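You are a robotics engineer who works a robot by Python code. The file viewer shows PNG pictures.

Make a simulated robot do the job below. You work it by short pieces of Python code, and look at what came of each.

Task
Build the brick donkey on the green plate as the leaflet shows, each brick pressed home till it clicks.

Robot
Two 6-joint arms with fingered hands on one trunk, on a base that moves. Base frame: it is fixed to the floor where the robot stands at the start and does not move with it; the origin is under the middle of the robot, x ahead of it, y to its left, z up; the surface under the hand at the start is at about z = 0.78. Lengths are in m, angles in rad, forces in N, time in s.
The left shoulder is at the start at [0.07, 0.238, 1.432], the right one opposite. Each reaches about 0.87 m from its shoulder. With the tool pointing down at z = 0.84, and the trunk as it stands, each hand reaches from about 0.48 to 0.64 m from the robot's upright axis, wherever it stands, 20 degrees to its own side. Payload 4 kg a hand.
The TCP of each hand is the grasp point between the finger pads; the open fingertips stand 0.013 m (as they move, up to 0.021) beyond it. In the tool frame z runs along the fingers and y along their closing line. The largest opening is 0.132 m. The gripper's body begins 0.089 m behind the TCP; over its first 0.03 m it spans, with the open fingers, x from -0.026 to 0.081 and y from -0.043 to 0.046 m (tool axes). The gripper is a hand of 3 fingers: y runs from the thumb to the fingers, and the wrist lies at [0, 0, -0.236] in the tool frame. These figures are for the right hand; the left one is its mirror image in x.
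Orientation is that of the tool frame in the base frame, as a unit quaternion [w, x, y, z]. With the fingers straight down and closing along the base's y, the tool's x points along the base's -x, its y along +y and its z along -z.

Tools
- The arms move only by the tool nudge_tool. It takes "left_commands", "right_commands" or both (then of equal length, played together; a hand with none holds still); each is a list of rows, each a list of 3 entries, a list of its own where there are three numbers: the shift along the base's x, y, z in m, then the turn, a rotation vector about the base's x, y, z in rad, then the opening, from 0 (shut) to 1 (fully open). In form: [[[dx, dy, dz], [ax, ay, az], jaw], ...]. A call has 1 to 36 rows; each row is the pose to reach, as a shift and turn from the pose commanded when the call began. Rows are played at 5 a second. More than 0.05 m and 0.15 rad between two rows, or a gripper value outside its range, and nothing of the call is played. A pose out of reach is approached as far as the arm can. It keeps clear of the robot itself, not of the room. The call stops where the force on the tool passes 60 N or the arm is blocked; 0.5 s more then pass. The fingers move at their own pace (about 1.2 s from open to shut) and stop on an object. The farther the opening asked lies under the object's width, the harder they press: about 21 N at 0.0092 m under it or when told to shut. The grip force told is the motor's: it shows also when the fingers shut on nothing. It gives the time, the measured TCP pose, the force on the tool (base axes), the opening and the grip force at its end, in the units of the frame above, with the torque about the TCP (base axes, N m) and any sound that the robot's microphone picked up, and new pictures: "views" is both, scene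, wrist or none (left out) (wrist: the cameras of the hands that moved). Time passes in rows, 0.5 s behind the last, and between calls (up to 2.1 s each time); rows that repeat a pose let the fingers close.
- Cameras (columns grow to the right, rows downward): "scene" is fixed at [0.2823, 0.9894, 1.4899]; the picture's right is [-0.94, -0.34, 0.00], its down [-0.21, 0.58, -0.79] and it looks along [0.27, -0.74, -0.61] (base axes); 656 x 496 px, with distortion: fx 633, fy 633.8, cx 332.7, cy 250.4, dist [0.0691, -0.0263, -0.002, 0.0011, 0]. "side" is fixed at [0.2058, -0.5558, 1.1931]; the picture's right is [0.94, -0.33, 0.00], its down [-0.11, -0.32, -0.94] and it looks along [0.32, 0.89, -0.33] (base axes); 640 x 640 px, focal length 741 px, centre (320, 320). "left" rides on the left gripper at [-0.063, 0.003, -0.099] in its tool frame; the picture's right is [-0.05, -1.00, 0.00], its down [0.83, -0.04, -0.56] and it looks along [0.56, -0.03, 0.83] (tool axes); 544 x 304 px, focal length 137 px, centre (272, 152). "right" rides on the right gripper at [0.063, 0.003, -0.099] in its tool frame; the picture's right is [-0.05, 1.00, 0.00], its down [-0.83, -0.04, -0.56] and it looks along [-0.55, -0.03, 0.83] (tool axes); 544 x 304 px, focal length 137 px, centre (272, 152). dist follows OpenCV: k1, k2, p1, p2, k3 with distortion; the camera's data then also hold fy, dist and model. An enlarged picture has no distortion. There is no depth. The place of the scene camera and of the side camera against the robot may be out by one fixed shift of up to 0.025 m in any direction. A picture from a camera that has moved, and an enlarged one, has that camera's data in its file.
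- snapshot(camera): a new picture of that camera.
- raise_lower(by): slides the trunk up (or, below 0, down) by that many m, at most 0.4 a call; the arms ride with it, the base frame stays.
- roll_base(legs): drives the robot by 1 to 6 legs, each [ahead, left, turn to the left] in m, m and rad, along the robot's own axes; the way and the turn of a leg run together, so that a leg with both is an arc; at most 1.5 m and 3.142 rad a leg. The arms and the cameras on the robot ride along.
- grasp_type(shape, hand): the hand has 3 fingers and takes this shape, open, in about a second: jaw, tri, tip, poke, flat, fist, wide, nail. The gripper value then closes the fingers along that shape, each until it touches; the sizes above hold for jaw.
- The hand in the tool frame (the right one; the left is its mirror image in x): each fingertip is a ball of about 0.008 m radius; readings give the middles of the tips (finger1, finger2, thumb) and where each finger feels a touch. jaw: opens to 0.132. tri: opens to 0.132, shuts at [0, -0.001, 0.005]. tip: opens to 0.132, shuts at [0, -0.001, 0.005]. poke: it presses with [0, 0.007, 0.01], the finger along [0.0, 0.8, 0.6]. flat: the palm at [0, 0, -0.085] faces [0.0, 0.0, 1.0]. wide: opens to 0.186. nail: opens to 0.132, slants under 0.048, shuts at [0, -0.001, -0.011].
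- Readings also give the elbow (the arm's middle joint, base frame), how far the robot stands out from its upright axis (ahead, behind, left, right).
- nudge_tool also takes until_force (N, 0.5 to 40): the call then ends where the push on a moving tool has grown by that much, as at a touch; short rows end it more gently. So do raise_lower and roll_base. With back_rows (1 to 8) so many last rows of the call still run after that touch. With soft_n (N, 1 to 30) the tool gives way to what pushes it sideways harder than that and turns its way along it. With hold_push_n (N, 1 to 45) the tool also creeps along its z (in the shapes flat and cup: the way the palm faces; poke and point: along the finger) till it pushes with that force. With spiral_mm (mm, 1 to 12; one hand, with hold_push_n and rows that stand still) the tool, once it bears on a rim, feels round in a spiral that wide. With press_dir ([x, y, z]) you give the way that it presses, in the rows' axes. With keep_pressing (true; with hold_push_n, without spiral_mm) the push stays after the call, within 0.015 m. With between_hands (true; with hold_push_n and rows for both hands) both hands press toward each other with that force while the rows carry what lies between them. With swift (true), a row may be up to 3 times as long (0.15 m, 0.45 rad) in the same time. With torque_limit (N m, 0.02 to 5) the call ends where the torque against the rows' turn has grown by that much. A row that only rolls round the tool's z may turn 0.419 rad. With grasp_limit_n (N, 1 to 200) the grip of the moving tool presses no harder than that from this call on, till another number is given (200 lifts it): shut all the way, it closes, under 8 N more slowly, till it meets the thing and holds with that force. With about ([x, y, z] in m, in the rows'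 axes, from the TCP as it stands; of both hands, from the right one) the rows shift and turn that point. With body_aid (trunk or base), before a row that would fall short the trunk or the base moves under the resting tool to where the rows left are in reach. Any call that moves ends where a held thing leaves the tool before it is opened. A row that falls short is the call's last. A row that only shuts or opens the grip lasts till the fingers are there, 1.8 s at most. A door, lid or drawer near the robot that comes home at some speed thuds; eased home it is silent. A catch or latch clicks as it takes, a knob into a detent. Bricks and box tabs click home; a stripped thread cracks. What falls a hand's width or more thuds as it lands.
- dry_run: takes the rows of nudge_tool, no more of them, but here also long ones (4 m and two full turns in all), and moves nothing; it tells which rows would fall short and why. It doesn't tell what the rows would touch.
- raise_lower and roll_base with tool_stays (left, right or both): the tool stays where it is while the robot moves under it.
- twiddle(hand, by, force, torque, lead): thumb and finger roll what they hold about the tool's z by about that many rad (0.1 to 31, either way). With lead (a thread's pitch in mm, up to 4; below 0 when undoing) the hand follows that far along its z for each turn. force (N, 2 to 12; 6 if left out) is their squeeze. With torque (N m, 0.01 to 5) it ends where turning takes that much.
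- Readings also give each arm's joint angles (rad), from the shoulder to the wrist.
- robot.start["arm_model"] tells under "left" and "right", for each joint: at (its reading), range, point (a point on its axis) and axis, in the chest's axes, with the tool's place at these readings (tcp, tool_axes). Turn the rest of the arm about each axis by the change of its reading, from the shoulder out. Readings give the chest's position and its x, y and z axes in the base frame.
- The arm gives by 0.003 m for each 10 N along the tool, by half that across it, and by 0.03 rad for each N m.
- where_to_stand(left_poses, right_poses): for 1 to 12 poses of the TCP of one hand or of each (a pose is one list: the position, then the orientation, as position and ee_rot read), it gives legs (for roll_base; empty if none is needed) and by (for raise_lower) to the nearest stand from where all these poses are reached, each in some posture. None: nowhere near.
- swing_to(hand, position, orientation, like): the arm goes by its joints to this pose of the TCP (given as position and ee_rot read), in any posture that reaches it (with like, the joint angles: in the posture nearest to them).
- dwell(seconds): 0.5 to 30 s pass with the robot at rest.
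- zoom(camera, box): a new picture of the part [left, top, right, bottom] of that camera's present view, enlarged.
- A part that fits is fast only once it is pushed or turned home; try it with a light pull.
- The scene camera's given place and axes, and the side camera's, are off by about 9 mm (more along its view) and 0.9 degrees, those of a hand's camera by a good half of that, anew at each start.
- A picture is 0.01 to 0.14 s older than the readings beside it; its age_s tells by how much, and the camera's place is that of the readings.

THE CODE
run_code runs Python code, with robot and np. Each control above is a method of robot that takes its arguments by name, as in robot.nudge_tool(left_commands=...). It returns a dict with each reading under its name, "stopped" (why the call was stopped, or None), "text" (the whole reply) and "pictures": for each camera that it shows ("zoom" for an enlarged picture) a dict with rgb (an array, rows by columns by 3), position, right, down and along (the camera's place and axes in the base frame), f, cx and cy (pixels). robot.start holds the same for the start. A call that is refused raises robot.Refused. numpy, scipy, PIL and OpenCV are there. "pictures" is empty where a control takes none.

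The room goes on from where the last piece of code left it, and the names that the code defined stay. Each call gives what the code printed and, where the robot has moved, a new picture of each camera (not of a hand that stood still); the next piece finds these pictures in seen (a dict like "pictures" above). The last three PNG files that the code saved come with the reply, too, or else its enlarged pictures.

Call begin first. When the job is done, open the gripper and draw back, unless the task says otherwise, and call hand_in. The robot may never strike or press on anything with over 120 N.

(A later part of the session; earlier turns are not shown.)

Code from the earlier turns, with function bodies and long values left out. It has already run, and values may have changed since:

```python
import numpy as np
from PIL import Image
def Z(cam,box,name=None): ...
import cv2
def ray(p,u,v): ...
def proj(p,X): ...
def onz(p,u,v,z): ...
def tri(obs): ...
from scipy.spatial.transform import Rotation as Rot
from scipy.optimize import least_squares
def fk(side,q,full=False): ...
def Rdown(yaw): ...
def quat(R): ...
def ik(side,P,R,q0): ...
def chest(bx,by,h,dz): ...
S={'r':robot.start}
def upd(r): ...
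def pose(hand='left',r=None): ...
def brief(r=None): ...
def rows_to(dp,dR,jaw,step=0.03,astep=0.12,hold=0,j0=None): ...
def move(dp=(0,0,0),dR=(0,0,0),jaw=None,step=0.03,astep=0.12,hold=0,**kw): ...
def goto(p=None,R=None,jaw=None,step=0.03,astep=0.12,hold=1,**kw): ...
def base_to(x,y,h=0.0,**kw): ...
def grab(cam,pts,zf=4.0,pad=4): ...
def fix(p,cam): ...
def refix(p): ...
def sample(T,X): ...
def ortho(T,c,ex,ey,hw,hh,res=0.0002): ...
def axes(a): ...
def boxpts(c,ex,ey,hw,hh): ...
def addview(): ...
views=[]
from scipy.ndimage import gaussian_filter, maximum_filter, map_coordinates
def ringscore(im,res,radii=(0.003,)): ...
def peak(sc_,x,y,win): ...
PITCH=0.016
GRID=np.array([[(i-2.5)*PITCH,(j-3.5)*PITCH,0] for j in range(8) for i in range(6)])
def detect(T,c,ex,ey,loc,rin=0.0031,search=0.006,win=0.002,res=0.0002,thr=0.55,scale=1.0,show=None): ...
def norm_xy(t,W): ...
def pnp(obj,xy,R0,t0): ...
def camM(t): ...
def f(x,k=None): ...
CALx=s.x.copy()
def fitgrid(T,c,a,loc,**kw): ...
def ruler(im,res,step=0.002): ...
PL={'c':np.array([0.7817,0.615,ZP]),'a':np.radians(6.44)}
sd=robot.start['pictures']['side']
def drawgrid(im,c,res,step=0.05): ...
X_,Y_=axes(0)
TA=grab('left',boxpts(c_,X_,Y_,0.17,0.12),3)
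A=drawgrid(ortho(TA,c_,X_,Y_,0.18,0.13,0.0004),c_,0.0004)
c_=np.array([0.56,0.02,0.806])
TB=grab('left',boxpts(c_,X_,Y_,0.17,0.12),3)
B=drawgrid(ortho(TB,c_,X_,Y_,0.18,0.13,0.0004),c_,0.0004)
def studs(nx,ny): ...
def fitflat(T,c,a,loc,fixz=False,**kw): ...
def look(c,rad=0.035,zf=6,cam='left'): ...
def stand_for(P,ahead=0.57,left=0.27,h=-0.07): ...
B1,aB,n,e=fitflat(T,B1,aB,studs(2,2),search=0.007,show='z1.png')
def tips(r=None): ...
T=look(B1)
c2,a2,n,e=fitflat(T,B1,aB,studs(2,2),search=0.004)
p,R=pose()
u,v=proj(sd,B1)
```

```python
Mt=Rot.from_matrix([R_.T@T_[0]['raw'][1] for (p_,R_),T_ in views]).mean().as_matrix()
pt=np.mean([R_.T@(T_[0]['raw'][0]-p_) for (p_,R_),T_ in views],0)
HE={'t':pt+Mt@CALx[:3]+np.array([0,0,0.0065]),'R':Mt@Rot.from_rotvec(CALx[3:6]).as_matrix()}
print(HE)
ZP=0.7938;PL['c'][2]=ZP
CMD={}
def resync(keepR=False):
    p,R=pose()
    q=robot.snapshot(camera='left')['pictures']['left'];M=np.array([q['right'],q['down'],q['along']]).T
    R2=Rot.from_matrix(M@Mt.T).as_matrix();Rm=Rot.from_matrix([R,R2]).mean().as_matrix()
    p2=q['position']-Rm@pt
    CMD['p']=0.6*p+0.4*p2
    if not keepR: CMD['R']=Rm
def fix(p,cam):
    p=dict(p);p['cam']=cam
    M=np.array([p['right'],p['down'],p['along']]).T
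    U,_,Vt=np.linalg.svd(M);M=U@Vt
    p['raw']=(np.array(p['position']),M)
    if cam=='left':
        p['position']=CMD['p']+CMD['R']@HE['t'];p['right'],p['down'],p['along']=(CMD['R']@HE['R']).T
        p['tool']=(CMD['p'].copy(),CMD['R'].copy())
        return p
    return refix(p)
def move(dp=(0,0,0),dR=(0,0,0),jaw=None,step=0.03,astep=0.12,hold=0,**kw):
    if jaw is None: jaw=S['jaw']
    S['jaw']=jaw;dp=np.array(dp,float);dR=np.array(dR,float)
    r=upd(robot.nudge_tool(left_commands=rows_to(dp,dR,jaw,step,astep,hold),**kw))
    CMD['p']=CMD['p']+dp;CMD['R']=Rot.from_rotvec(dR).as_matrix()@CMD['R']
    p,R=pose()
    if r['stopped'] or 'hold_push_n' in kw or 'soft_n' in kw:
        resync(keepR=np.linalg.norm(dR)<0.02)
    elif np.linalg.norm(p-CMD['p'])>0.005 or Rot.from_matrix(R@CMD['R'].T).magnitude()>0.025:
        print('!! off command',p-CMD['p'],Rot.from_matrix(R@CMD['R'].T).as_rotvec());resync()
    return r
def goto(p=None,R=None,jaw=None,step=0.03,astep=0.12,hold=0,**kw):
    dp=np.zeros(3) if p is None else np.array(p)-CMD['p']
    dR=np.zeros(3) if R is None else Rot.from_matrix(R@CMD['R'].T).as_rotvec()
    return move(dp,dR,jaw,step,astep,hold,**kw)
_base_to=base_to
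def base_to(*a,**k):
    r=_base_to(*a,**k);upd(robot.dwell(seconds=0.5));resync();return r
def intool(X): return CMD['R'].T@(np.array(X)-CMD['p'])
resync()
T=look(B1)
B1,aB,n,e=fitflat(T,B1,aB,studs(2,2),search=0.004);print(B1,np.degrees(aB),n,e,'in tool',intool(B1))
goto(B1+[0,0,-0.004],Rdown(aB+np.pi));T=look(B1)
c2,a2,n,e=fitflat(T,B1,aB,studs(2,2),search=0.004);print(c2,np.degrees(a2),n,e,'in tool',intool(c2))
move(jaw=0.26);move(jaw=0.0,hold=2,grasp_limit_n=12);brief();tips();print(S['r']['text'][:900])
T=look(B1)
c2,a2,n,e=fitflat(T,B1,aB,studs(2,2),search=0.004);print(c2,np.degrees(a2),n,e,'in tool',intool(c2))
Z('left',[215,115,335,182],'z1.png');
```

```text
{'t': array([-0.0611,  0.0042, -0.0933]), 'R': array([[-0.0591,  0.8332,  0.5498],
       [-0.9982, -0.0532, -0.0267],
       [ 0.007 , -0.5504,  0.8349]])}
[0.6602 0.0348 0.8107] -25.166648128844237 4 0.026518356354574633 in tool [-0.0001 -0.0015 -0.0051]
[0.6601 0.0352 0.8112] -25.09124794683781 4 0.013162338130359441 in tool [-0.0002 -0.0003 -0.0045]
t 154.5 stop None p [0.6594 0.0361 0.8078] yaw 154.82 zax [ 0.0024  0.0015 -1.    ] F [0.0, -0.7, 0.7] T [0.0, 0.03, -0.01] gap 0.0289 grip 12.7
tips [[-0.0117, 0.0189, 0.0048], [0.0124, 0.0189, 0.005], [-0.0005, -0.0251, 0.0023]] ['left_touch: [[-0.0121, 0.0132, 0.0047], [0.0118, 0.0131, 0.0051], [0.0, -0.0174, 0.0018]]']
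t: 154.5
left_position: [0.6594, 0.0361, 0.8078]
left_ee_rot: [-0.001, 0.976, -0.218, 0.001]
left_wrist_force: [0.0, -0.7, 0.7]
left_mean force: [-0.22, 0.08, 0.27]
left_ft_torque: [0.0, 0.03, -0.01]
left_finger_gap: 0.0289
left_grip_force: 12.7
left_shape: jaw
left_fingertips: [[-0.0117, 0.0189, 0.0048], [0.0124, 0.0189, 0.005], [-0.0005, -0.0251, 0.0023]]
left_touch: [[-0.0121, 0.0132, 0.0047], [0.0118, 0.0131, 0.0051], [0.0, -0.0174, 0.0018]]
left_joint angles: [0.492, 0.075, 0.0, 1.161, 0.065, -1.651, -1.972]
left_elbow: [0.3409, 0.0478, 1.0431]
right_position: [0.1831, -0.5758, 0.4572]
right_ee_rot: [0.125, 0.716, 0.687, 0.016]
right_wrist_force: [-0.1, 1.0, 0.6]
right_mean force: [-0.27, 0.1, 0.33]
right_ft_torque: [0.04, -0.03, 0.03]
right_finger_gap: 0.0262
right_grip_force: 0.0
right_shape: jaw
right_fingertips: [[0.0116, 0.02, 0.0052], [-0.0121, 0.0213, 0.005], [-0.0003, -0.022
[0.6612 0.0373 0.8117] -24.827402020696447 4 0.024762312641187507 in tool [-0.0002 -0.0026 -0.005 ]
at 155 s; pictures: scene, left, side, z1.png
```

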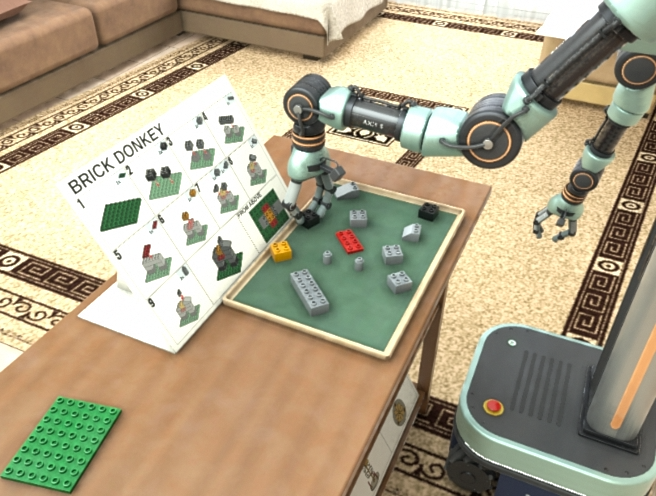

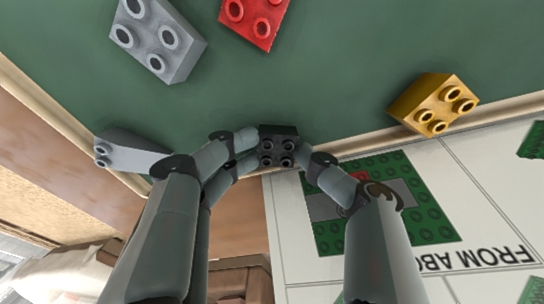

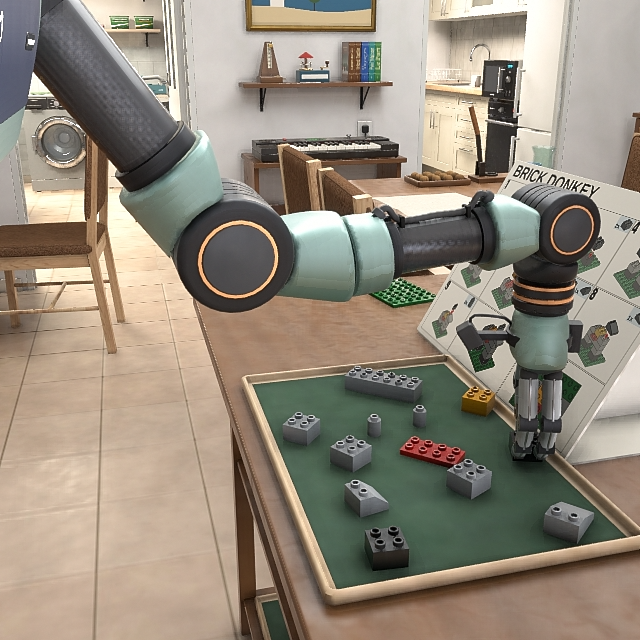

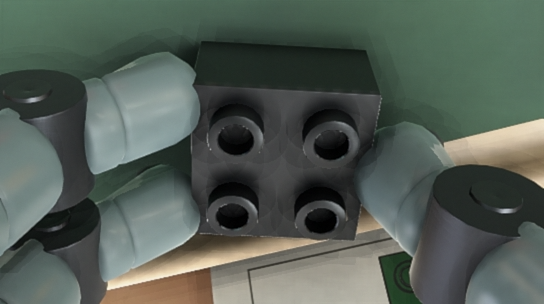

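```python
SH=0.0041  # ring plane above the top face
def brick_model(nx,ny,H=0.0192,stud=None,cl=0.0001):
    """origin: centre of footprint at the bottom; z up"""
    w,l=nx*PITCH/2-cl,ny*PITCH/2-cl
    st=(studs(nx,ny) if stud is None else np.array(stud,float))+[0,0,H+SH]
    E=[]  # (p0,p1,normals of the faces that meet)
    C=[(-w,-l),(w,-l),(w,l),(-w,l)];N=[(0,-1,0),(1,0,0),(0,1,0),(-1,0,0)]
    for i in range(4):
        a,b=C[i],C[(i+1)%4]
        E.append((np.r_[a,H],np.r_[b,H],[N[i],(0,0,1)]))
        E.append((np.r_[a,0],np.r_[b,0],[N[i]]))
        E.append((np.r_[a,0],np.r_[a,H],[N[i],N[i-1]]))
    return dict(st=st,E=E,H=H)
def vis_edges(m,c,R,t):
    out=[]
    for a,b,ns in m['E']:
        A,B=c+R@a,c+R@b;v=t['position']-(A+B)/2;v/=np.linalg.norm(v)
        if max(v@(R@np.array(n,float)) for n in ns)>0.12: out.append((a,b))
    return out
def fit6(T,m,c,R,search=0.003,edges=True,ew=0.5,level=None,rin=0.0031,thr=0.55):
    t=T[0];M=camM(t);c=np.array(c,float);R=R.copy();st=m['st']
    for it,(se,rng) in enumerate([(search,0),(0.001,0.0012),(0.0006,0.0006)]):
        mid=np.array([0,0,st[0,2]])
        idx,W=detect(T,c+R@mid,R[:,0],R[:,1],st,rin=rin,search=se,win=0.0012 if it else 0.002,thr=thr)
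        if len(idx)==0: return None
        xy=norm_xy(t,W);EP=[];EN=[];ED=[]
        if edges and rng:
            for a,b in vis_edges(m,c,R,t):
                L=np.linalg.norm(b-a);n=max(3,int(L/0.003));d=(b-a)/L
                for s_ in (np.arange(n)+0.5)/n:
                    q=a+(b-a)*(0.08+0.84*s_);X=c+R@q;v=X-t['position'];v/=np.linalg.norm(v)
                    nn=np.cross(R@d,v);nn/=np.linalg.norm(nn)
                    o=np.arange(-rng-0.0004,rng+0.00041,0.00005)
                    G=X+o[None,:,None]*nn+np.linspace(-0.001,0.001,9)[:,None,None]*(R@d)
                    pr=np.log(sample(T,G).astype(float).mean(0)+12)
                    g=np.linalg.norm(gaussian_filter(pr,(3,0),order=(1,0),mode='nearest'),axis=1)[8:-8];k=g.argmax()
                    if g[k]>0.012 and 0<k<len(g)-1:
                        Y=X+o[8+k]*nn;pn=np.cross(R@d,Y-t['position']);pn/=np.linalg.norm(pn)
                        EP.append(q);EN.append(pn)
        EP=np.array(EP).reshape(-1,3);EN=np.array(EN).reshape(-1,3)
        def f(x):
            R2=Rot.from_rotvec(x[3:]).as_matrix()@R
            P=(st[idx]@R2.T+x[:3]-t['position'])@M
            r1=((P[:,:2]/P[:,2:]-xy)*P[:,2:]*1000).ravel()*2
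            r2=((EP@R2.T+x[:3]-t['position'])*EN).sum(1)*1000*ew
            r3=(R2[:,2]-(level if level is not None else np.array([0,0,1.])))[:2]*(300 if level is not None else (3 if it==0 else 0.3))
            return np.r_[r1,r2,r3,(x[:3]-c)*(20 if len(st)>2 else 100)]
        s=least_squares(f,np.r_[c,0,0,0],loss='cauchy',f_scale=0.12)
        c=s.x[:3];R=Rot.from_rotvec(s.x[3:]).as_matrix()@R
    n=len(idx)
    S['fit']='studs %d res %.3f edges %d res %.3f'%(n,np.abs(s.fun[:2*n]).mean()/2,len(EP),np.median(np.abs(s.fun[2*n:2*n+len(EP)]))/ew if len(EP) else 0)
    return c,R
def viewat(T,c,rad=0.03,n=600):
    t=T[0];v=np.array(c)-t['position'];v/=np.linalg.norm(v)
    r_=np.cross(v,[0,0,1.]);r_/=np.linalg.norm(r_);u_=np.cross(r_,v)
    im=ortho(T,c,r_,u_,rad,rad,2*rad/n);D=np.linalg.norm(np.array(c)-t['position'])
    return dict(rgb=im,position=t['position'],right=r_,down=-u_,along=v,f=D/(2*rad/n),cx=(im.shape[1]-1)/2,cy=(im.shape[0]-1)/2)
def draw(V,m,c,R,col=(255,0,255)):
    im=V['rgb']
    for a,b in vis_edges(m,c,R,V):
        P=proj(V,[c+R@a,c+R@b])
        for s_ in np.linspace(0,1,15):
            q=P[0]+(P[1]-P[0])*s_;cv2.circle(im,(int(round(q[0])),int(round(q[1]))),1,col,-1)
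    th=np.linspace(0,2*np.pi,13)
    for s_ in m['st']:
        for q in proj(V,c+(s_+0.0031*np.c_[np.cos(th),np.sin(th),0*th])@R.T): cv2.circle(im,(int(round(q[0])),int(round(q[1]))),1,col,-1)
    return im
def Rz(a): return Rot.from_euler('z',a).as_matrix()
def deg(R): return np.degrees(Rot.from_matrix(R).as_euler('xyz')).round(2)
M22=brick_model(2,2)
move((0,0,0.03),step=0.008);move((-0.02,0,0.03));brief();tips()
c0=CMD['p']+CMD['R']@np.array([-0.0002,-0.0026,-0.005])-[0,0,0.0233]
T=look(c0+[0,0,0.02])
c,R=fit6(T,M22,c0,Rz(aB),edges=False);print(intool(c),deg(R),S['fit'])
c,R=fit6(T,M22,c0,Rz(aB));print(intool(c),deg(R),S['fit'])
Image.fromarray(draw(viewat(T,c+[0,0,0.012]),M22,c,R)).save('z1.png')
HELD={'m':M22,'c':intool(c),'R':CMD['R'].T@R}
```

```text
t 157.1 stop None p [0.6379 0.0342 0.8675] yaw 154.82 zax [-0.0059  0.0013 -1.    ] F [0.3, -0.1, -0.2] T [0.0, 0.0, 0.0] gap 0.0288 grip 12.3
tips [[-0.0117, 0.0189, 0.0048], [0.0124, 0.0189, 0.005], [-0.0005, -0.0251, 0.0023]] ['left_touch: [[-0.0116, 0.013, 0.005], [0.0122, 0.0127, 0.005], [-0.0004, -0.0179, 0.0031]]']
[-0.     -0.0028  0.0185] [  0.3   -0.03 -24.76] studs 4 res 0.003 edges 0 res 0.000
[ 0.0006 -0.0026  0.0195] [ -0.56  -0.   -25.36] studs 4 res 0.085 edges 55 res 0.037
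at 158 s; pictures: scene, left, side, z1.png
```

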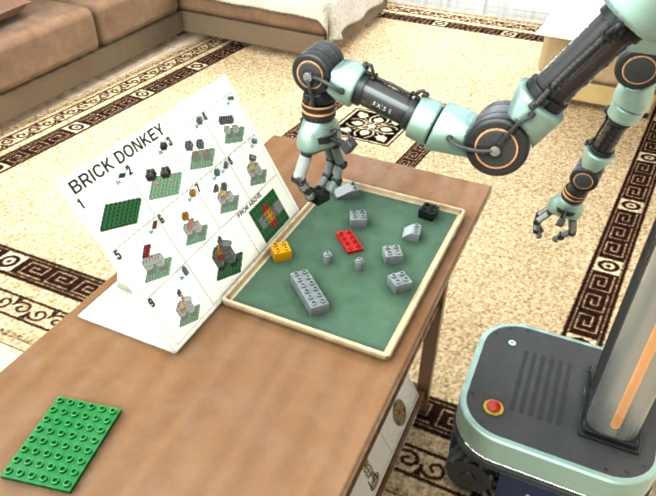

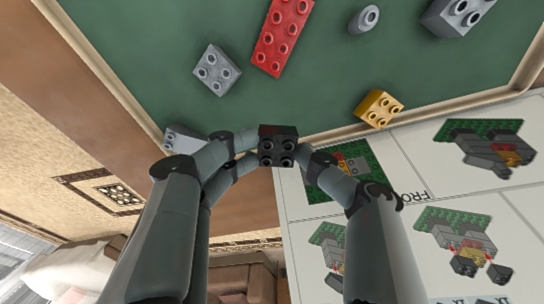

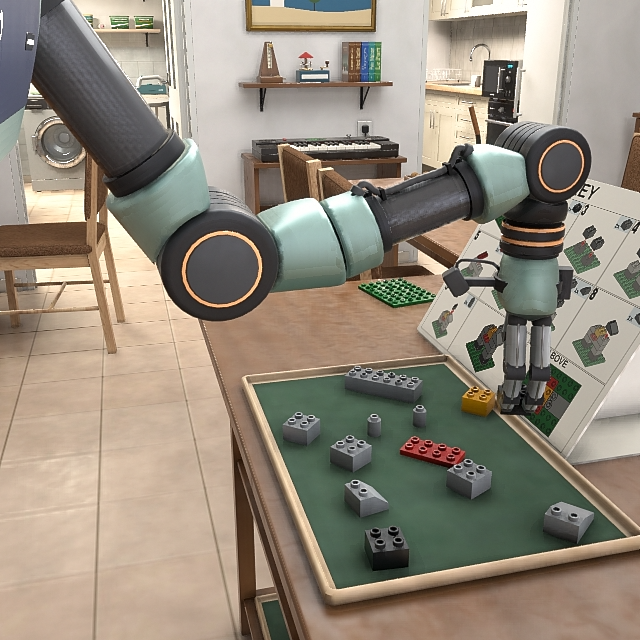

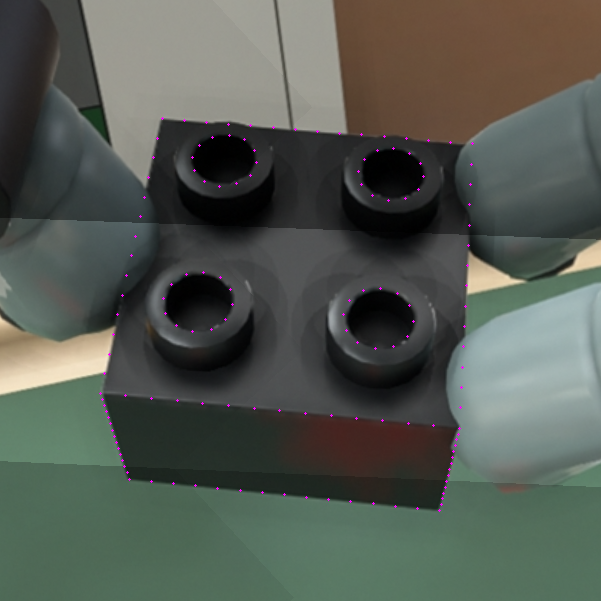

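```python
def grab1(cam,pts,pad=2):
    base=robot.snapshot(camera=cam)['pictures'][cam];h,w=base['rgb'].shape[:2]
    uv=proj(fix(base,cam),np.array(pts));lo=uv.min(0)-pad;hi=uv.max(0)+pad
    k=min(6,w/(hi-lo)[0],h/(hi-lo)[1]);tw,th=int(np.ceil(w/k)),int(np.ceil(h/k));m=(lo+hi)/2
    u=int(np.clip(m[0]-tw/2,0,w-tw));v=int(np.clip(m[1]-th/2,0,h-th))
    return [fix(Z(cam,[u,v,u+tw,v+th]),cam)]
def mpts(m,c,R): return np.array([c+R@e[0] for e in m['E']]+[c+R@(s_+[0,0,0.002]) for s_ in m['st']])
def held_world(): return CMD['p']+CMD['R']@HELD['c'],CMD['R']@HELD['R']
def measure_held(edges=False,show=None,**kw):
    c,R=held_world();m=HELD['m'];T=grab1('left',mpts(m,c,R),pad=4)
    c,R=fit6(T,m,c,R,edges=edges,**kw);HELD['c']=intool(c);HELD['R']=CMD['R'].T@R
    print('held',HELD['c'],deg(R),S['fit'])
    if show: Image.fromarray(draw(viewat(T,c+R[:,2]*m['H']*0.6,rad=max(0.03,np.abs(m['st'][:,:2]).max()+0.018)),m,c,R)).save(show)
    return c,R
def carry_pose(z=0.90,yaw=None):
    bx,by,h=S['r']['robot x, y, heading']
    P=np.array([bx,by,0])+Rz(h)@np.array([0.56,0.28,z])
    return P
def to_plate(z=0.90,yaw=None):
    if yaw is None: yaw=PL['a']-np.pi/2
    if CMD['p'][2]<z-0.03: goto([CMD['p'][0],CMD['p'][1],z-0.02])
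    bx,by,h=S['r']['robot x, y, heading']
    if bx>0.05: base_to(0.04,by,-0.07)
    goto(carry_pose(z),Rdown(yaw-0.0))
    base_to(0.05,0.37,-0.07);base_to(0.165,0.37,-0.07)
to_plate();brief()
def measure_plate(show=None,search=0.005,sel=None):
    ex,ey=axes(PL['a']);T=grab('left',boxpts(PL['c'],ex,ey,0.05,0.066),4.5)
    G=GRID if sel is None else GRID[sel]
    idx,W=detect(T,PL['c'],ex,ey,G,search=search,thr=0.7,win=0.0012,show=show);t=T[0];M=camM(t)
    Rc,tc,e=pnp(G[idx],norm_xy(t,W),M.T@np.c_[ex,ey,[0,0,1]],M.T@(PL['c']-t['position']))
    c=t['position']+M@tc;R=M@Rc
    print('plate',c,deg(R),'n',len(idx),'res %.3f'%e)
    PL['c']=c;PL['R']=R;PL['a']=np.arctan2(R[1,0],R[0,0]);S['Tp']=T
    return c,R
goto(PL['c']+[0,0.032,0.06],Rdown(PL['a']-np.pi/2));upd(robot.dwell(seconds=0.5));brief()
measure_plate('z1.png');measure_held(show='z2.png');
```

```text
base [0.04, -0.2003, -0.067] None
base [0.0453, 0.377, -0.052] None
base [0.1691, 0.3703, -0.048] None
t 171.0 stop None p [0.7415 0.6224 0.8985] yaw -82.30 zax [-0.003   0.0026 -1.    ] F [0.5, -0.4, 0.0] T [-0.01, -0.01, -0.01] gap 0.0288 grip 12.1
t 173.1 stop None p [0.7817 0.6473 0.8541] yaw -83.35 zax [ 0.0012  0.0043 -1.    ] F [0.6, -0.4, -0.4] T [0.0, -0.03, -0.01] gap 0.0288 grip 12.3
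plate [0.7807 0.6142 0.7938] [-0.04  0.08  6.29] n 37 res 0.030
held [-0.0004 -0.0027  0.0181] [ 0.33 -0.11 96.58] studs 4 res 0.044 edges 0 res 0.000
at 173 s; pictures: scene, right, left, side, z1.png, z2.png
```

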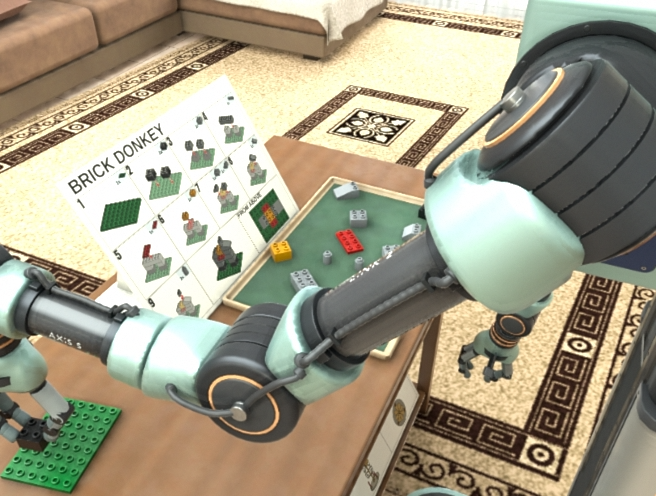

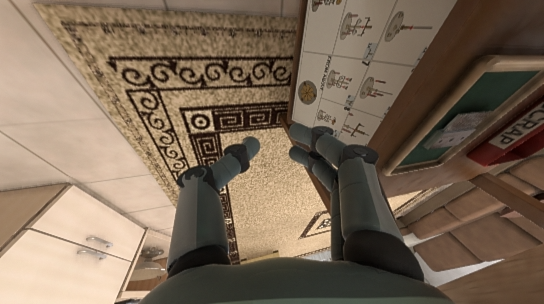

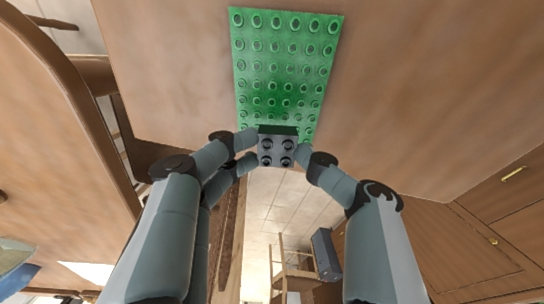

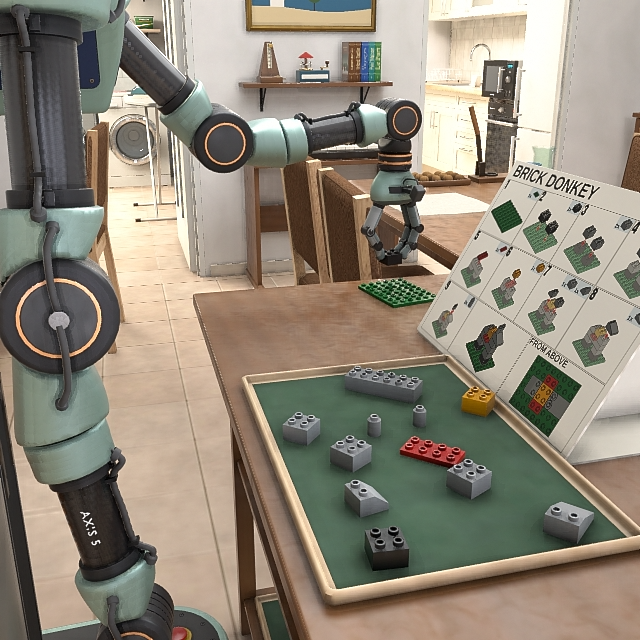

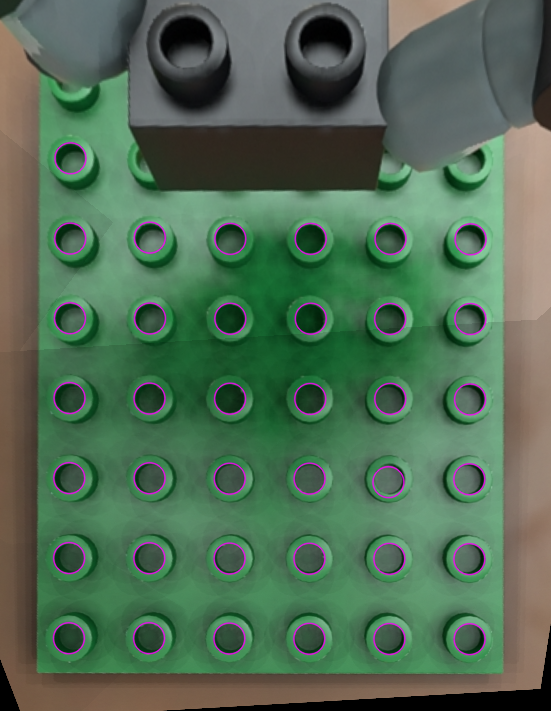

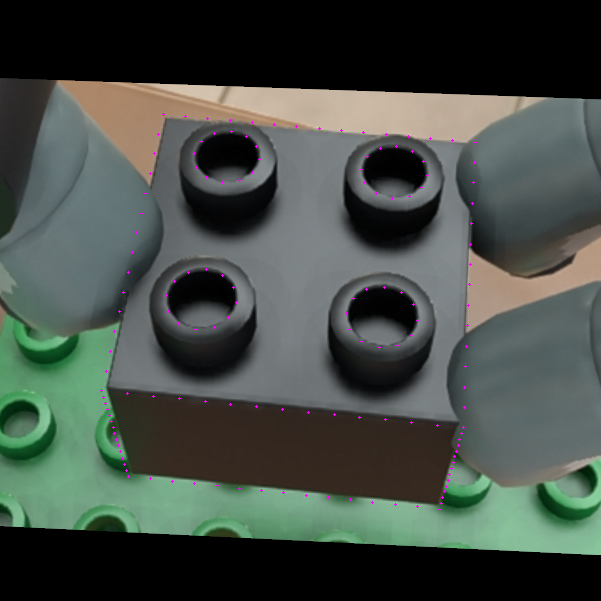

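```python
T=S['Tp'];c,R=PL['c'],PL['R']
def edgepos(T,P0,d,nn,L,rng=0.002):
    o=np.arange(-rng,rng,0.00002)
    G=P0+o[None,:,None]*nn+np.linspace(-L,L,60)[:,None,None]*d
    pr=np.log(sample(T,G).astype(float).mean(0)+12);g=np.linalg.norm(gaussian_filter(pr,(5,0),order=(1,0),mode='nearest'),axis=1)
    return o[g.argmax()]*1000
for sh in (0.004,0.0044):
    t0=c-R[:,2]*sh
    print(sh,[round(edgepos(T,t0+s_*0.048*R[:,0]+y*R[:,1],R[:,1],s_*R[:,0],0.003),2) for s_ in(-1,1) for y in (-0.048,-0.016,0.016)],round(edgepos(T,t0-0.064*R[:,1],R[:,0],-R[:,1],0.03),2))
for cl,sh,H in [(0.0001,0.0041,0.0192),(0.0002,0.0041,0.0192),(0.0003,0.0041,0.0192),(0.0001,0.0044,0.0192),(0.0002,0.0044,0.0192),(0.0002,0.0038,0.0192)]:
    SH=sh;HELD['m']=brick_model(2,2,H,cl=cl);print(cl,sh,end=' ');measure_held(edges=True)
SH=0.0041
```

```text
0.004 [np.float64(-0.12), np.float64(-0.2), np.float64(-0.4), np.float64(-0.22), np.float64(-0.26), np.float64(-0.42)] -0.12
0.0044 [np.float64(0.02), np.float64(-0.06), np.float64(-0.24), np.float64(-0.12), np.float64(-0.16), np.float64(-0.32)] -0.04
0.0001 0.0041 held [ 0.0006 -0.0027  0.0195] [ 0.31  0.25 96.71] studs 4 res 0.159 edges 56 res 0.033
0.0002 0.0041 held [ 0.0003 -0.0028  0.019 ] [ 0.42  0.07 96.76] studs 4 res 0.105 edges 56 res 0.048
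0.0003 0.0041 held [ 0.     -0.0027  0.0186] [ 0.39 -0.01 96.76] studs 4 res 0.090 edges 57 res 0.047
0.0001 0.0044 held [ 0.0007 -0.0028  0.0198] [ 0.45  0.15 96.73] studs 4 res 0.171 edges 55 res 0.067
0.0002 0.0044 held [ 0.0004 -0.0028  0.0192] [ 0.33  0.08 96.82] studs 4 res 0.182 edges 55 res 0.049
0.0002 0.0038 held [ 0.0003 -0.0028  0.019 ] [ 0.37  0.04 96.89] studs 4 res 0.121 edges 58 res 0.053
at 173 s; pictures: 392_zoom.png, 394_zoom.png, 396_zoom.png
```

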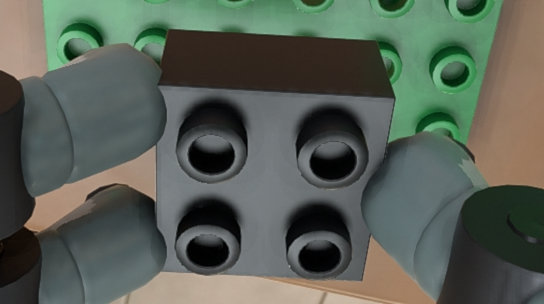

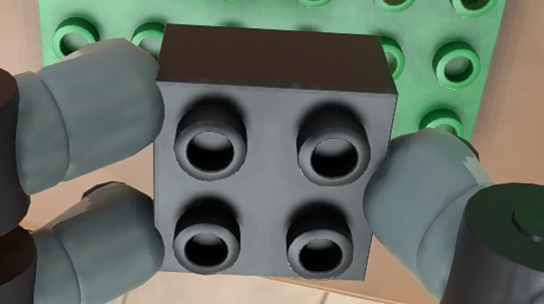

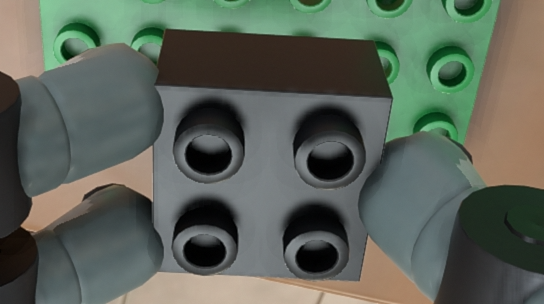

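```python
def brick_model_(nx,ny,H=0.0192,stud=None): return brick_model(nx,ny,H,stud,cl=0.00025)
M22=brick_model_(2,2);HELD['m']=M22
def target(loc,Rb,sym=4,rot=0):
    """loc: plate x,y and height of the part's bottom over the plate's top"""
    c=PL['c']+PL['R']@np.array([loc[0],loc[1],loc[2]-SH])
    cands=[PL['R']@Rz(rot+k*2*np.pi/sym) for k in range(sym)]
    return c,min(cands,key=lambda Q:Rot.from_matrix(Q@Rb.T).magnitude())
def err(loc,sym=4,rot=0):
    cb,Rb=held_world();c,R=target(loc,Rb,sym,rot)
    e=PL['R'].T@(cb-c)*1000;a=np.degrees(PL['R'].T@Rot.from_matrix(Rb@R.T).as_rotvec())
    print('  err mm',e.round(2),'deg',a.round(2));return e,a
def align(loc,hover,sym=4,rot=0,**kw):
    cb,Rb=held_world();c,R=target(loc,Rb,sym,rot)
    Rt=R@HELD['R'].T;p=c+PL['R'][:,2]*hover-Rt@HELD['c']
    return goto(p,Rt,**kw)
def settle(): upd(robot.dwell(seconds=0.5))
Image.fromarray(np.zeros((8,8,3),np.uint8)).save('z1.png')
measure_held(edges=True)
L=(0,0.032,0)
for hv in (0.015,0.008,0.0075):
    align(L,hv,step=0.01);settle();measure_plate(search=0.003,sel=np.arange(30));measure_held(edges=True,show='z1.png');err(L)
brief()
```

```text
held [ 0.0002 -0.0027  0.0188] [ 0.29  0.05 96.69] studs 4 res 0.090 edges 57 res 0.046
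plate [0.781  0.6159 0.7925] [0.48 0.15 6.36] n 30 res 0.037
held [-0.0003 -0.0027  0.0184] [-0.04  0.53 96.23] studs 4 res 0.086 edges 57 res 0.068
  err mm [-0.37 -1.93 16.4 ] deg [-1.   -0.19 -0.13]
plate [0.7817 0.6154 0.7921] [0.44 0.08 6.51] n 27 res 0.030
held [-0.0002 -0.0027  0.0185] [ 0.29 -0.55 96.29] studs 4 res 0.086 edges 55 res 0.050
  err mm [-0.72  0.71  8.33] deg [ 0.11  0.21 -0.22]
plate [0.7811 0.6156 0.7925] [0.3  0.38 6.73] n 29 res 0.035
held [-0.0001 -0.0028  0.0185] [ 0.15 -0.57 96.54] studs 4 res 0.079 edges 56 res 0.055
  err mm [ 0.75 -0.28  7.2 ] deg [ 0.26 -0.23 -0.19]
t 177.1 stop None p [0.7815 0.6463 0.8158] yaw -83.84 zax [ 0.0034  0.0158 -0.9999] F [1.1, 0.2, -0.2] T [0.02, 0.0, 0.03] gap 0.0288 grip 11.8
at 177 s; pictures: scene, left, side, z1.png
```

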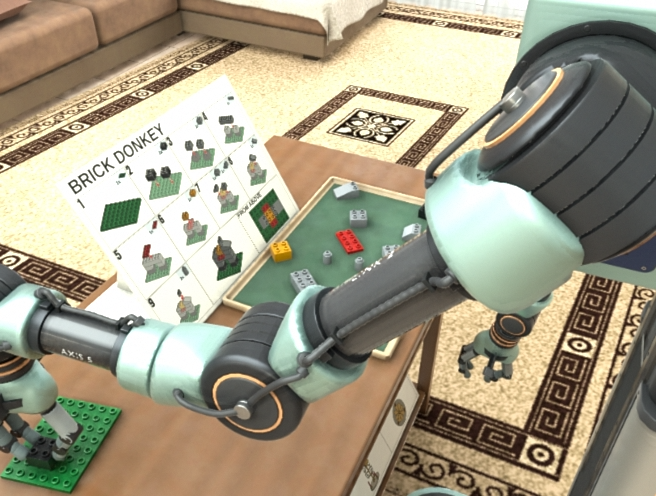

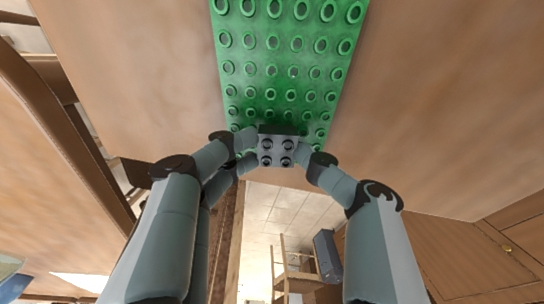

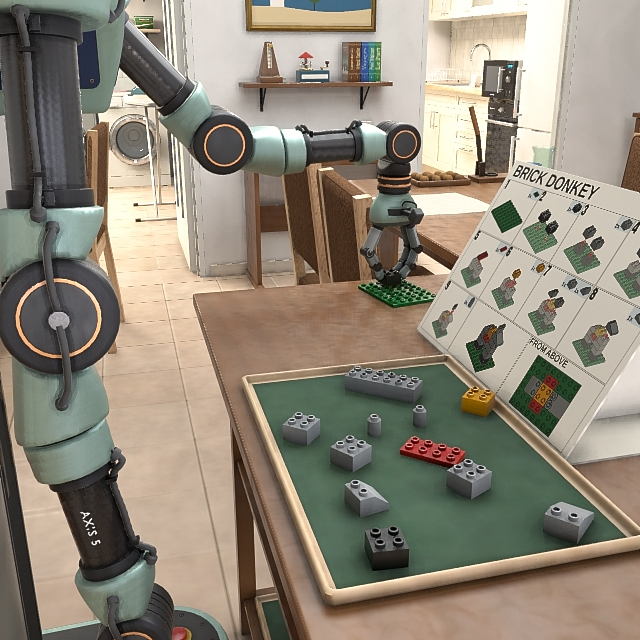

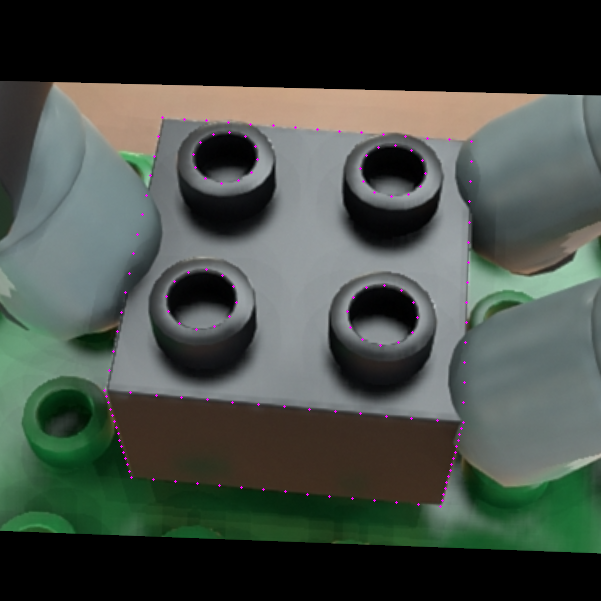

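```python
def status(L,sym=4,rot=0,sel=np.arange(30),show='z1.png'):
    measure_plate(search=0.003,sel=sel);measure_held(edges=True,show=show);return err(L,sym,rot)
e,a=err(L)
move(PL['R']@np.array([-e[0]*0.6,-e[1]*0.6,-1.5])/1000);settle();e,a=status(L)
move(PL['R']@np.array([-e[0]*0.5,-e[1]*0.5,-8])/1000,step=0.001,until_force=4);brief();tips();settle();e,a=status(L)
```

```text
err mm [ 0.75 -0.28  7.2 ] deg [ 0.26 -0.23 -0.19]
plate [0.7819 0.6155 0.7927] [0.3  0.3  6.73] n 27 res 0.033
held [-0.0002 -0.0028  0.0185] [ 0.17 -0.57 96.54] studs 4 res 0.079 edges 56 res 0.055
  err mm [-0.57  0.12  5.55] deg [ 0.26 -0.13 -0.18]
t 180.2 stop stopped in row 7 (left hand): the force on the tool changed by as much as was asked; the commanded pose now lies on the row's line, as far along as the tool got p [0.7806 0.6471 0.8111] yaw -83.84 zax [ 0.0034  0.0158 -0.9999] F [0.3, 0.0, 1.3] T [0.0, 0.05, -0.01] gap 0.0289 grip 12.1
tips [[-0.0117, 0.0189, 0.0048], [0.0124, 0.0189, 0.005], [-0.0005, -0.0251, 0.0023]] ['left_touch: [[-0.012, 0.0129, 0.0043], [0.012, 0.0129, 0.0054], [-0.0004, -0.0172, 0.0022]]']
plate [0.782  0.6146 0.7936] [0.25 0.31 6.56] n 27 res 0.032
held [ 0.0001 -0.0029  0.0185] [ 0.48 -0.77 96.57] studs 4 res 0.106 edges 57 res 0.074
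  err mm [-0.18  0.32  2.91] deg [0.51 0.17 0.02]
at 181 s; pictures: scene, left, side, z1.png
```

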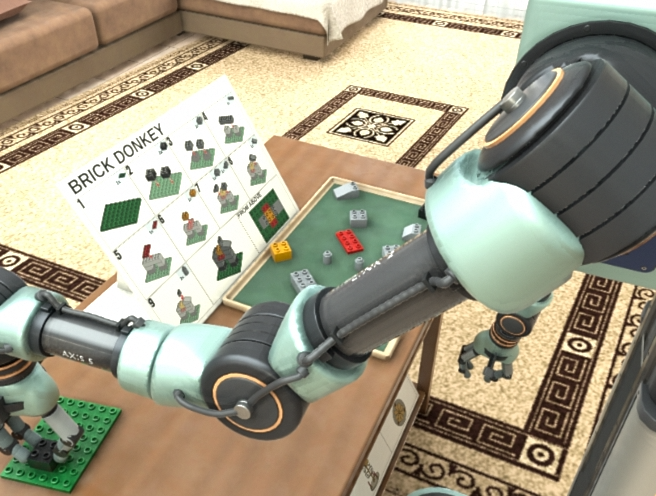

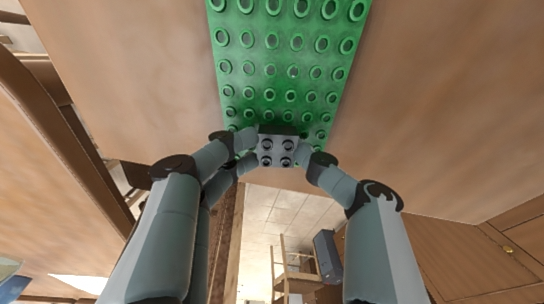

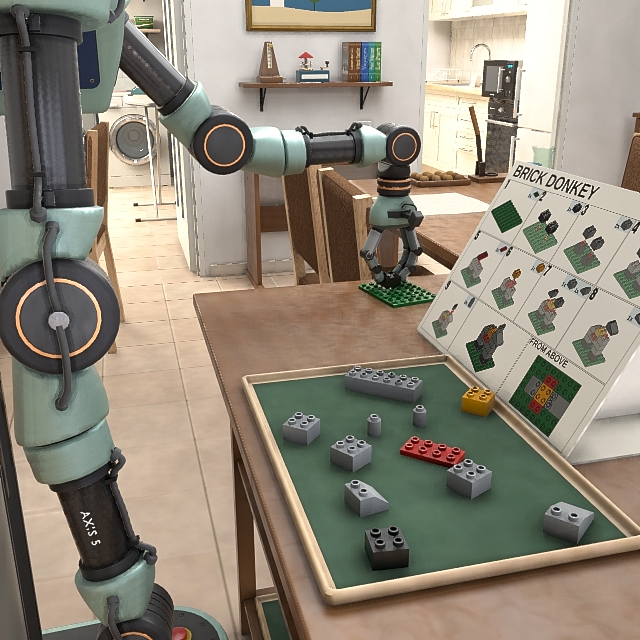

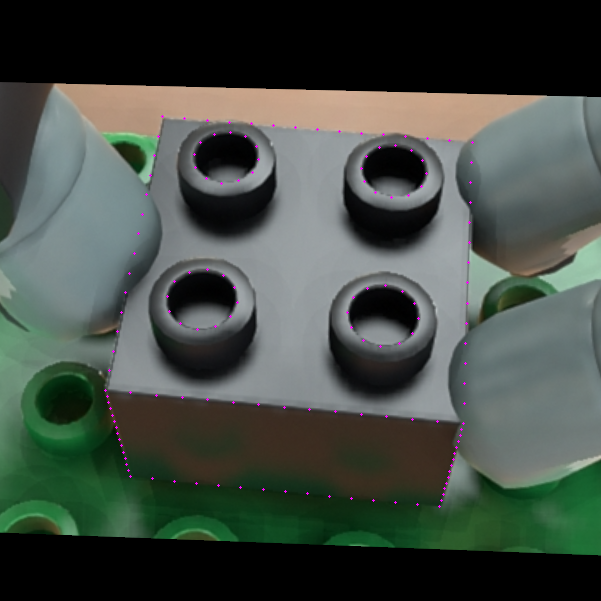

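```python
def sounds(r=None):
    r=r or S['r'];known=set(robot.start.keys())
    return {k:v for k,v in r.items() if k not in known and 'touch' not in k and not k.startswith('right')}
move((0,0,-0.008),step=0.001,until_force=15);brief();tips();print(sounds());settle();print(sounds());e,a=status(L)
```

```text
!! off command [-0.0013  0.0008  0.0049] [-0.0003 -0.004  -0.0039]
t 182.7 stop None p [0.7797 0.6474 0.808 ] yaw -83.83 zax [ 0.0062  0.0159 -0.9999] F [-2.7, -0.5, 11.3] T [-0.02, 0.07, 0.02] gap 0.0295 grip 12.1
tips [[-0.0117, 0.0189, 0.0048], [0.0124, 0.0189, 0.005], [-0.0005, -0.0251, 0.0023]] ['left_touch: [[-0.0118, 0.0125, 0.005], [0.0119, 0.0132, 0.0049], [0.0003, -0.0188, 0.0034]]']
{"left joints allow a turn about the tool's z of": [2.967, -2.793]}
{'left_mean force': [-1.57, 0.27, 10.61]}
plate [0.7812 0.6152 0.7933] [0.35 0.06 6.24] n 26 res 0.040
held [-0.0001 -0.0033  0.0172] [ 0.7  -0.43 96.32] studs 4 res 0.111 edges 54 res 0.059
  err mm [-0.19  0.2   1.08] deg [0.07 0.64 0.08]
at 183 s; pictures: scene, left, side, z1.png
```

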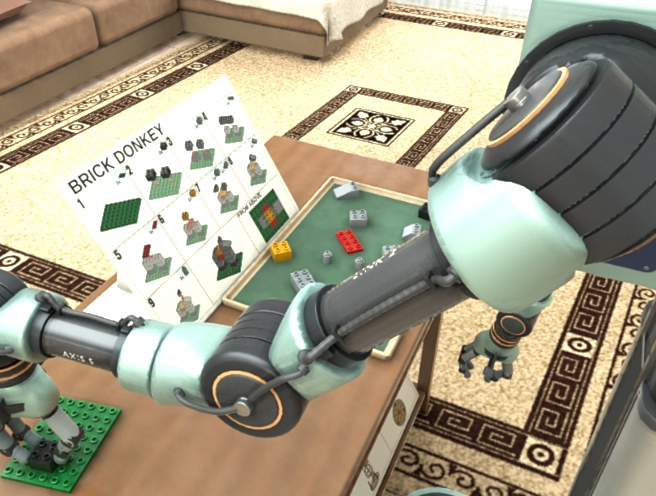

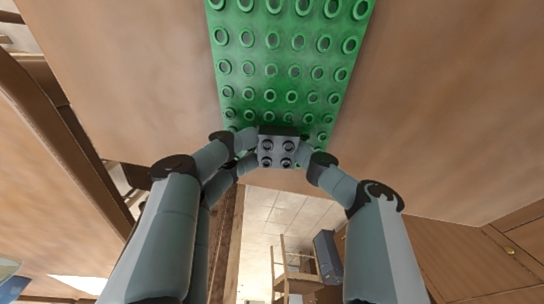

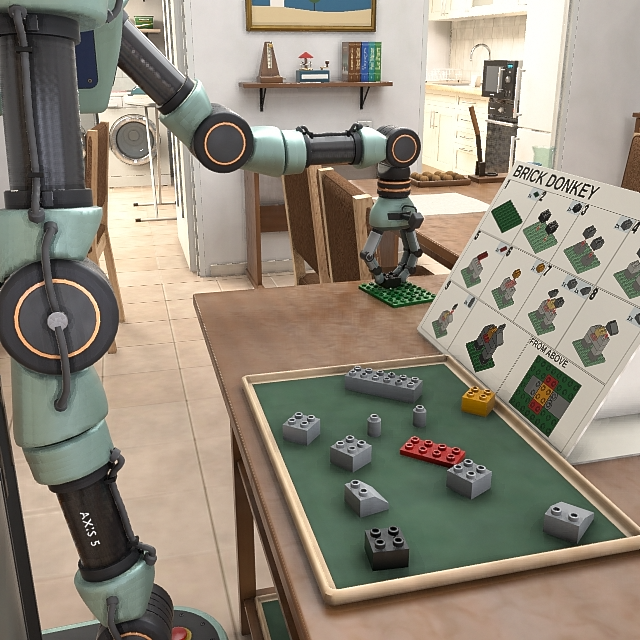

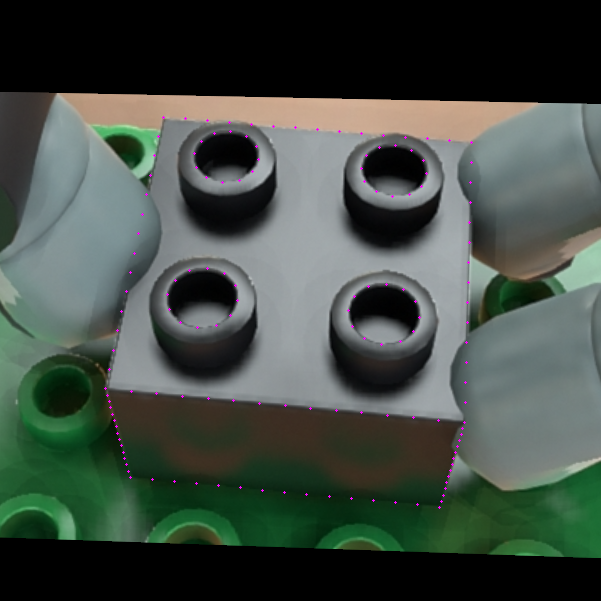

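```python
move(jaw=0.0,hold=1,grasp_limit_n=21);brief();tips();print(sounds())
move((0,0,-0.004),step=0.001,until_force=12);brief();tips();print(sounds());settle();print(sounds());e,a=status(L)
```

```text
t 183.7 stop None p [0.7796 0.6474 0.8079] yaw -83.84 zax [ 0.0007  0.0128 -0.9999] F [-1.6, -0.5, 10.5] T [-0.03, 0.06, 0.02] gap 0.0296 grip 20.7
tips [[-0.0121, 0.0177, 0.0049], [0.012, 0.0176, 0.0047], [-0.0005, -0.0251, 0.0023]] ['left_touch: [[-0.0126, 0.0129, 0.0043], [0.0117, 0.0126, 0.0041], [0.0, -0.0183, 0.0024]]']
{'left_mean force': [-1.79, -0.13, 10.33], "left joints allow a turn about the tool's z of": [2.967, -2.793]}
t 184.7 stop None p [0.7818 0.6469 0.8055] yaw -83.83 zax [ 0.0076  0.0174 -0.9998] F [-1.8, 2.0, 13.6] T [-0.02, 0.04, 0.0] gap 0.0293 grip 21.7
tips [[-0.0121, 0.0177, 0.0049], [0.013, 0.018, 0.005], [-0.0005, -0.0251, 0.0023]] ['left_touch: [[-0.0117, 0.013, 0.0049], [0.0116, 0.013, 0.004], [0.0001, -0.0187, 0.0026]]']
{"left joints allow a turn about the tool's z of": [2.967, -2.793]}
{'left_mean force': [-2.36, 1.84, 13.86]}
plate [0.7813 0.6153 0.7911] [0.28 0.32 6.21] n 25 res 0.049
held [ 0.0001 -0.0032  0.0169] [ 0.32 -0.58 96.28] studs 4 res 0.105 edges 56 res 0.047
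  err mm [-0.16  0.25 -0.3 ] deg [0.3  0.01 0.08]
at 185 s; pictures: scene, side, z1.png
```

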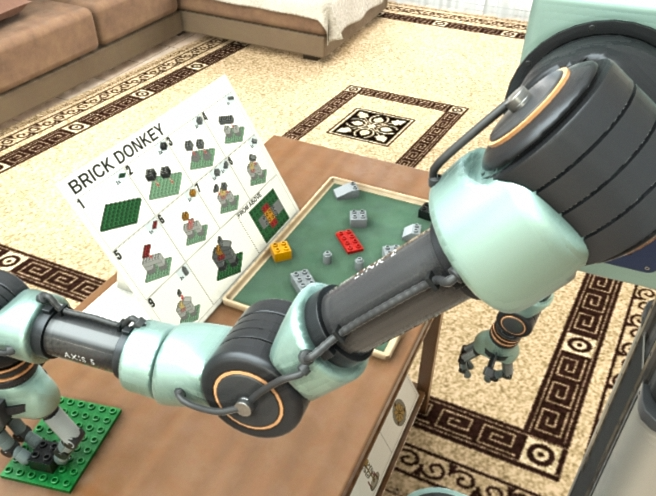

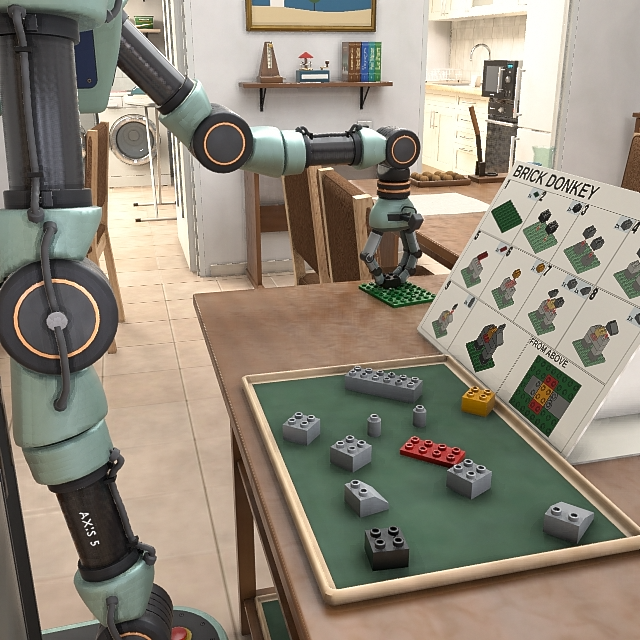

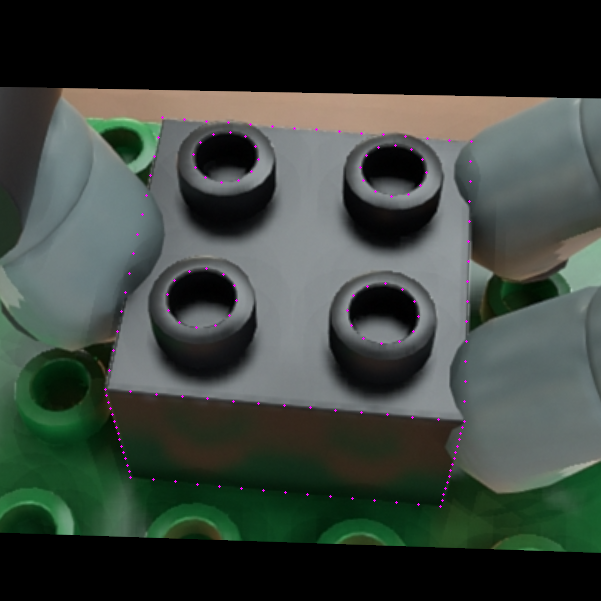

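```python
move((0,0,-0.004),step=0.001,until_force=12);brief();print(S['r']['text']);settle();print(sounds());e,a=status(L)
```

```text
!! off command [0.0007 0.0008 0.0064] [ 0.0015 -0.0005  0.001 ]
t 186.2 stop None p [0.7814 0.6482 0.8062] yaw -83.83 zax [ 0.0076  0.0174 -0.9998] F [-4.7, 2.6, 20.6] T [-0.02, 0.09, -0.02] gap 0.0293 grip 21.1
t: 186.2
left_position: [0.7814, 0.6482, 0.8062]
left_ee_rot: [-0.003, 0.668, 0.744, 0.009]
left_wrist_force: [-4.7, 2.6, 20.6]
left_ft_torque: [-0.02, 0.09, -0.02]
left_finger_gap: 0.0293
left_grip_force: 21.1
left_shape: jaw
left_fingertips: [[-0.0128, 0.0177, 0.0041], [0.013, 0.018, 0.005], [-0.0005, -0.0251, 0.0023]]
left_touch: [[-0.0122, 0.0134, 0.0047], [0.0123, 0.0133, 0.0038], [0.0003, -0.0193, 0.0025]]
left_joint angles: [0.639, 0.126, 0.0, 0.923, 0.086, -1.557, 0.084]
left_elbow: [0.465, 0.6345, 1.0705]
right_position: [0.2804, -0.0046, 0.4523]
right_ee_rot: [0.126, 0.709, 0.693, 0.018]
right_wrist_force: [0.3, -0.1, 0.6]
right_ft_torque: [-0.03, -0.01, 0.0]
right_finger_gap: 0.0263
right_grip_force: 0.1
right_shape: jaw
right_fingertips: [[0.0116, 0.02, 0.0052], [-0.0121, 0.0213, 0.005], [-0.0003, -0.022, 0.0043]]
right_joint angles: [-0.161, 0.155, 0.0, 0.363, 0.175, 0.005, -0.164]
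right_elbow: [0.2046, 0.0813, 0.9922]
left joints allow a turn about the tool's z of: [2.967, -2.793]
trunk travel left (down, up): [-0.756, 0.184]
robot x, y, heading: [0.169, 0.3702, -0.048]
stands out: [0.659, 0.256, 0.344, 0.39]
chest position: [0.1663, 0.3699, 1.3102]
chest axes: [[0.9986, -0.0523, 0.0014], [0.0523, 0.9986, 0.0011], [-0.0015, -0.001, 1.0]]
heard: click
{'left_mean force': [-4.63, 1.94, 19.76]}
plate [0.7822 0.6151 0.794 ] [0.37 0.16 6.26] n 25 res 0.041
held [-0.0001 -0.0034  0.0162] [ 0.3   0.16 96.37] studs 4 res 0.131 edges 54 res 0.075
  err mm [-0.12  0.15 -0.29] deg [-0.54  0.14  0.11]
at 187 s; pictures: scene, side, z1.png
```

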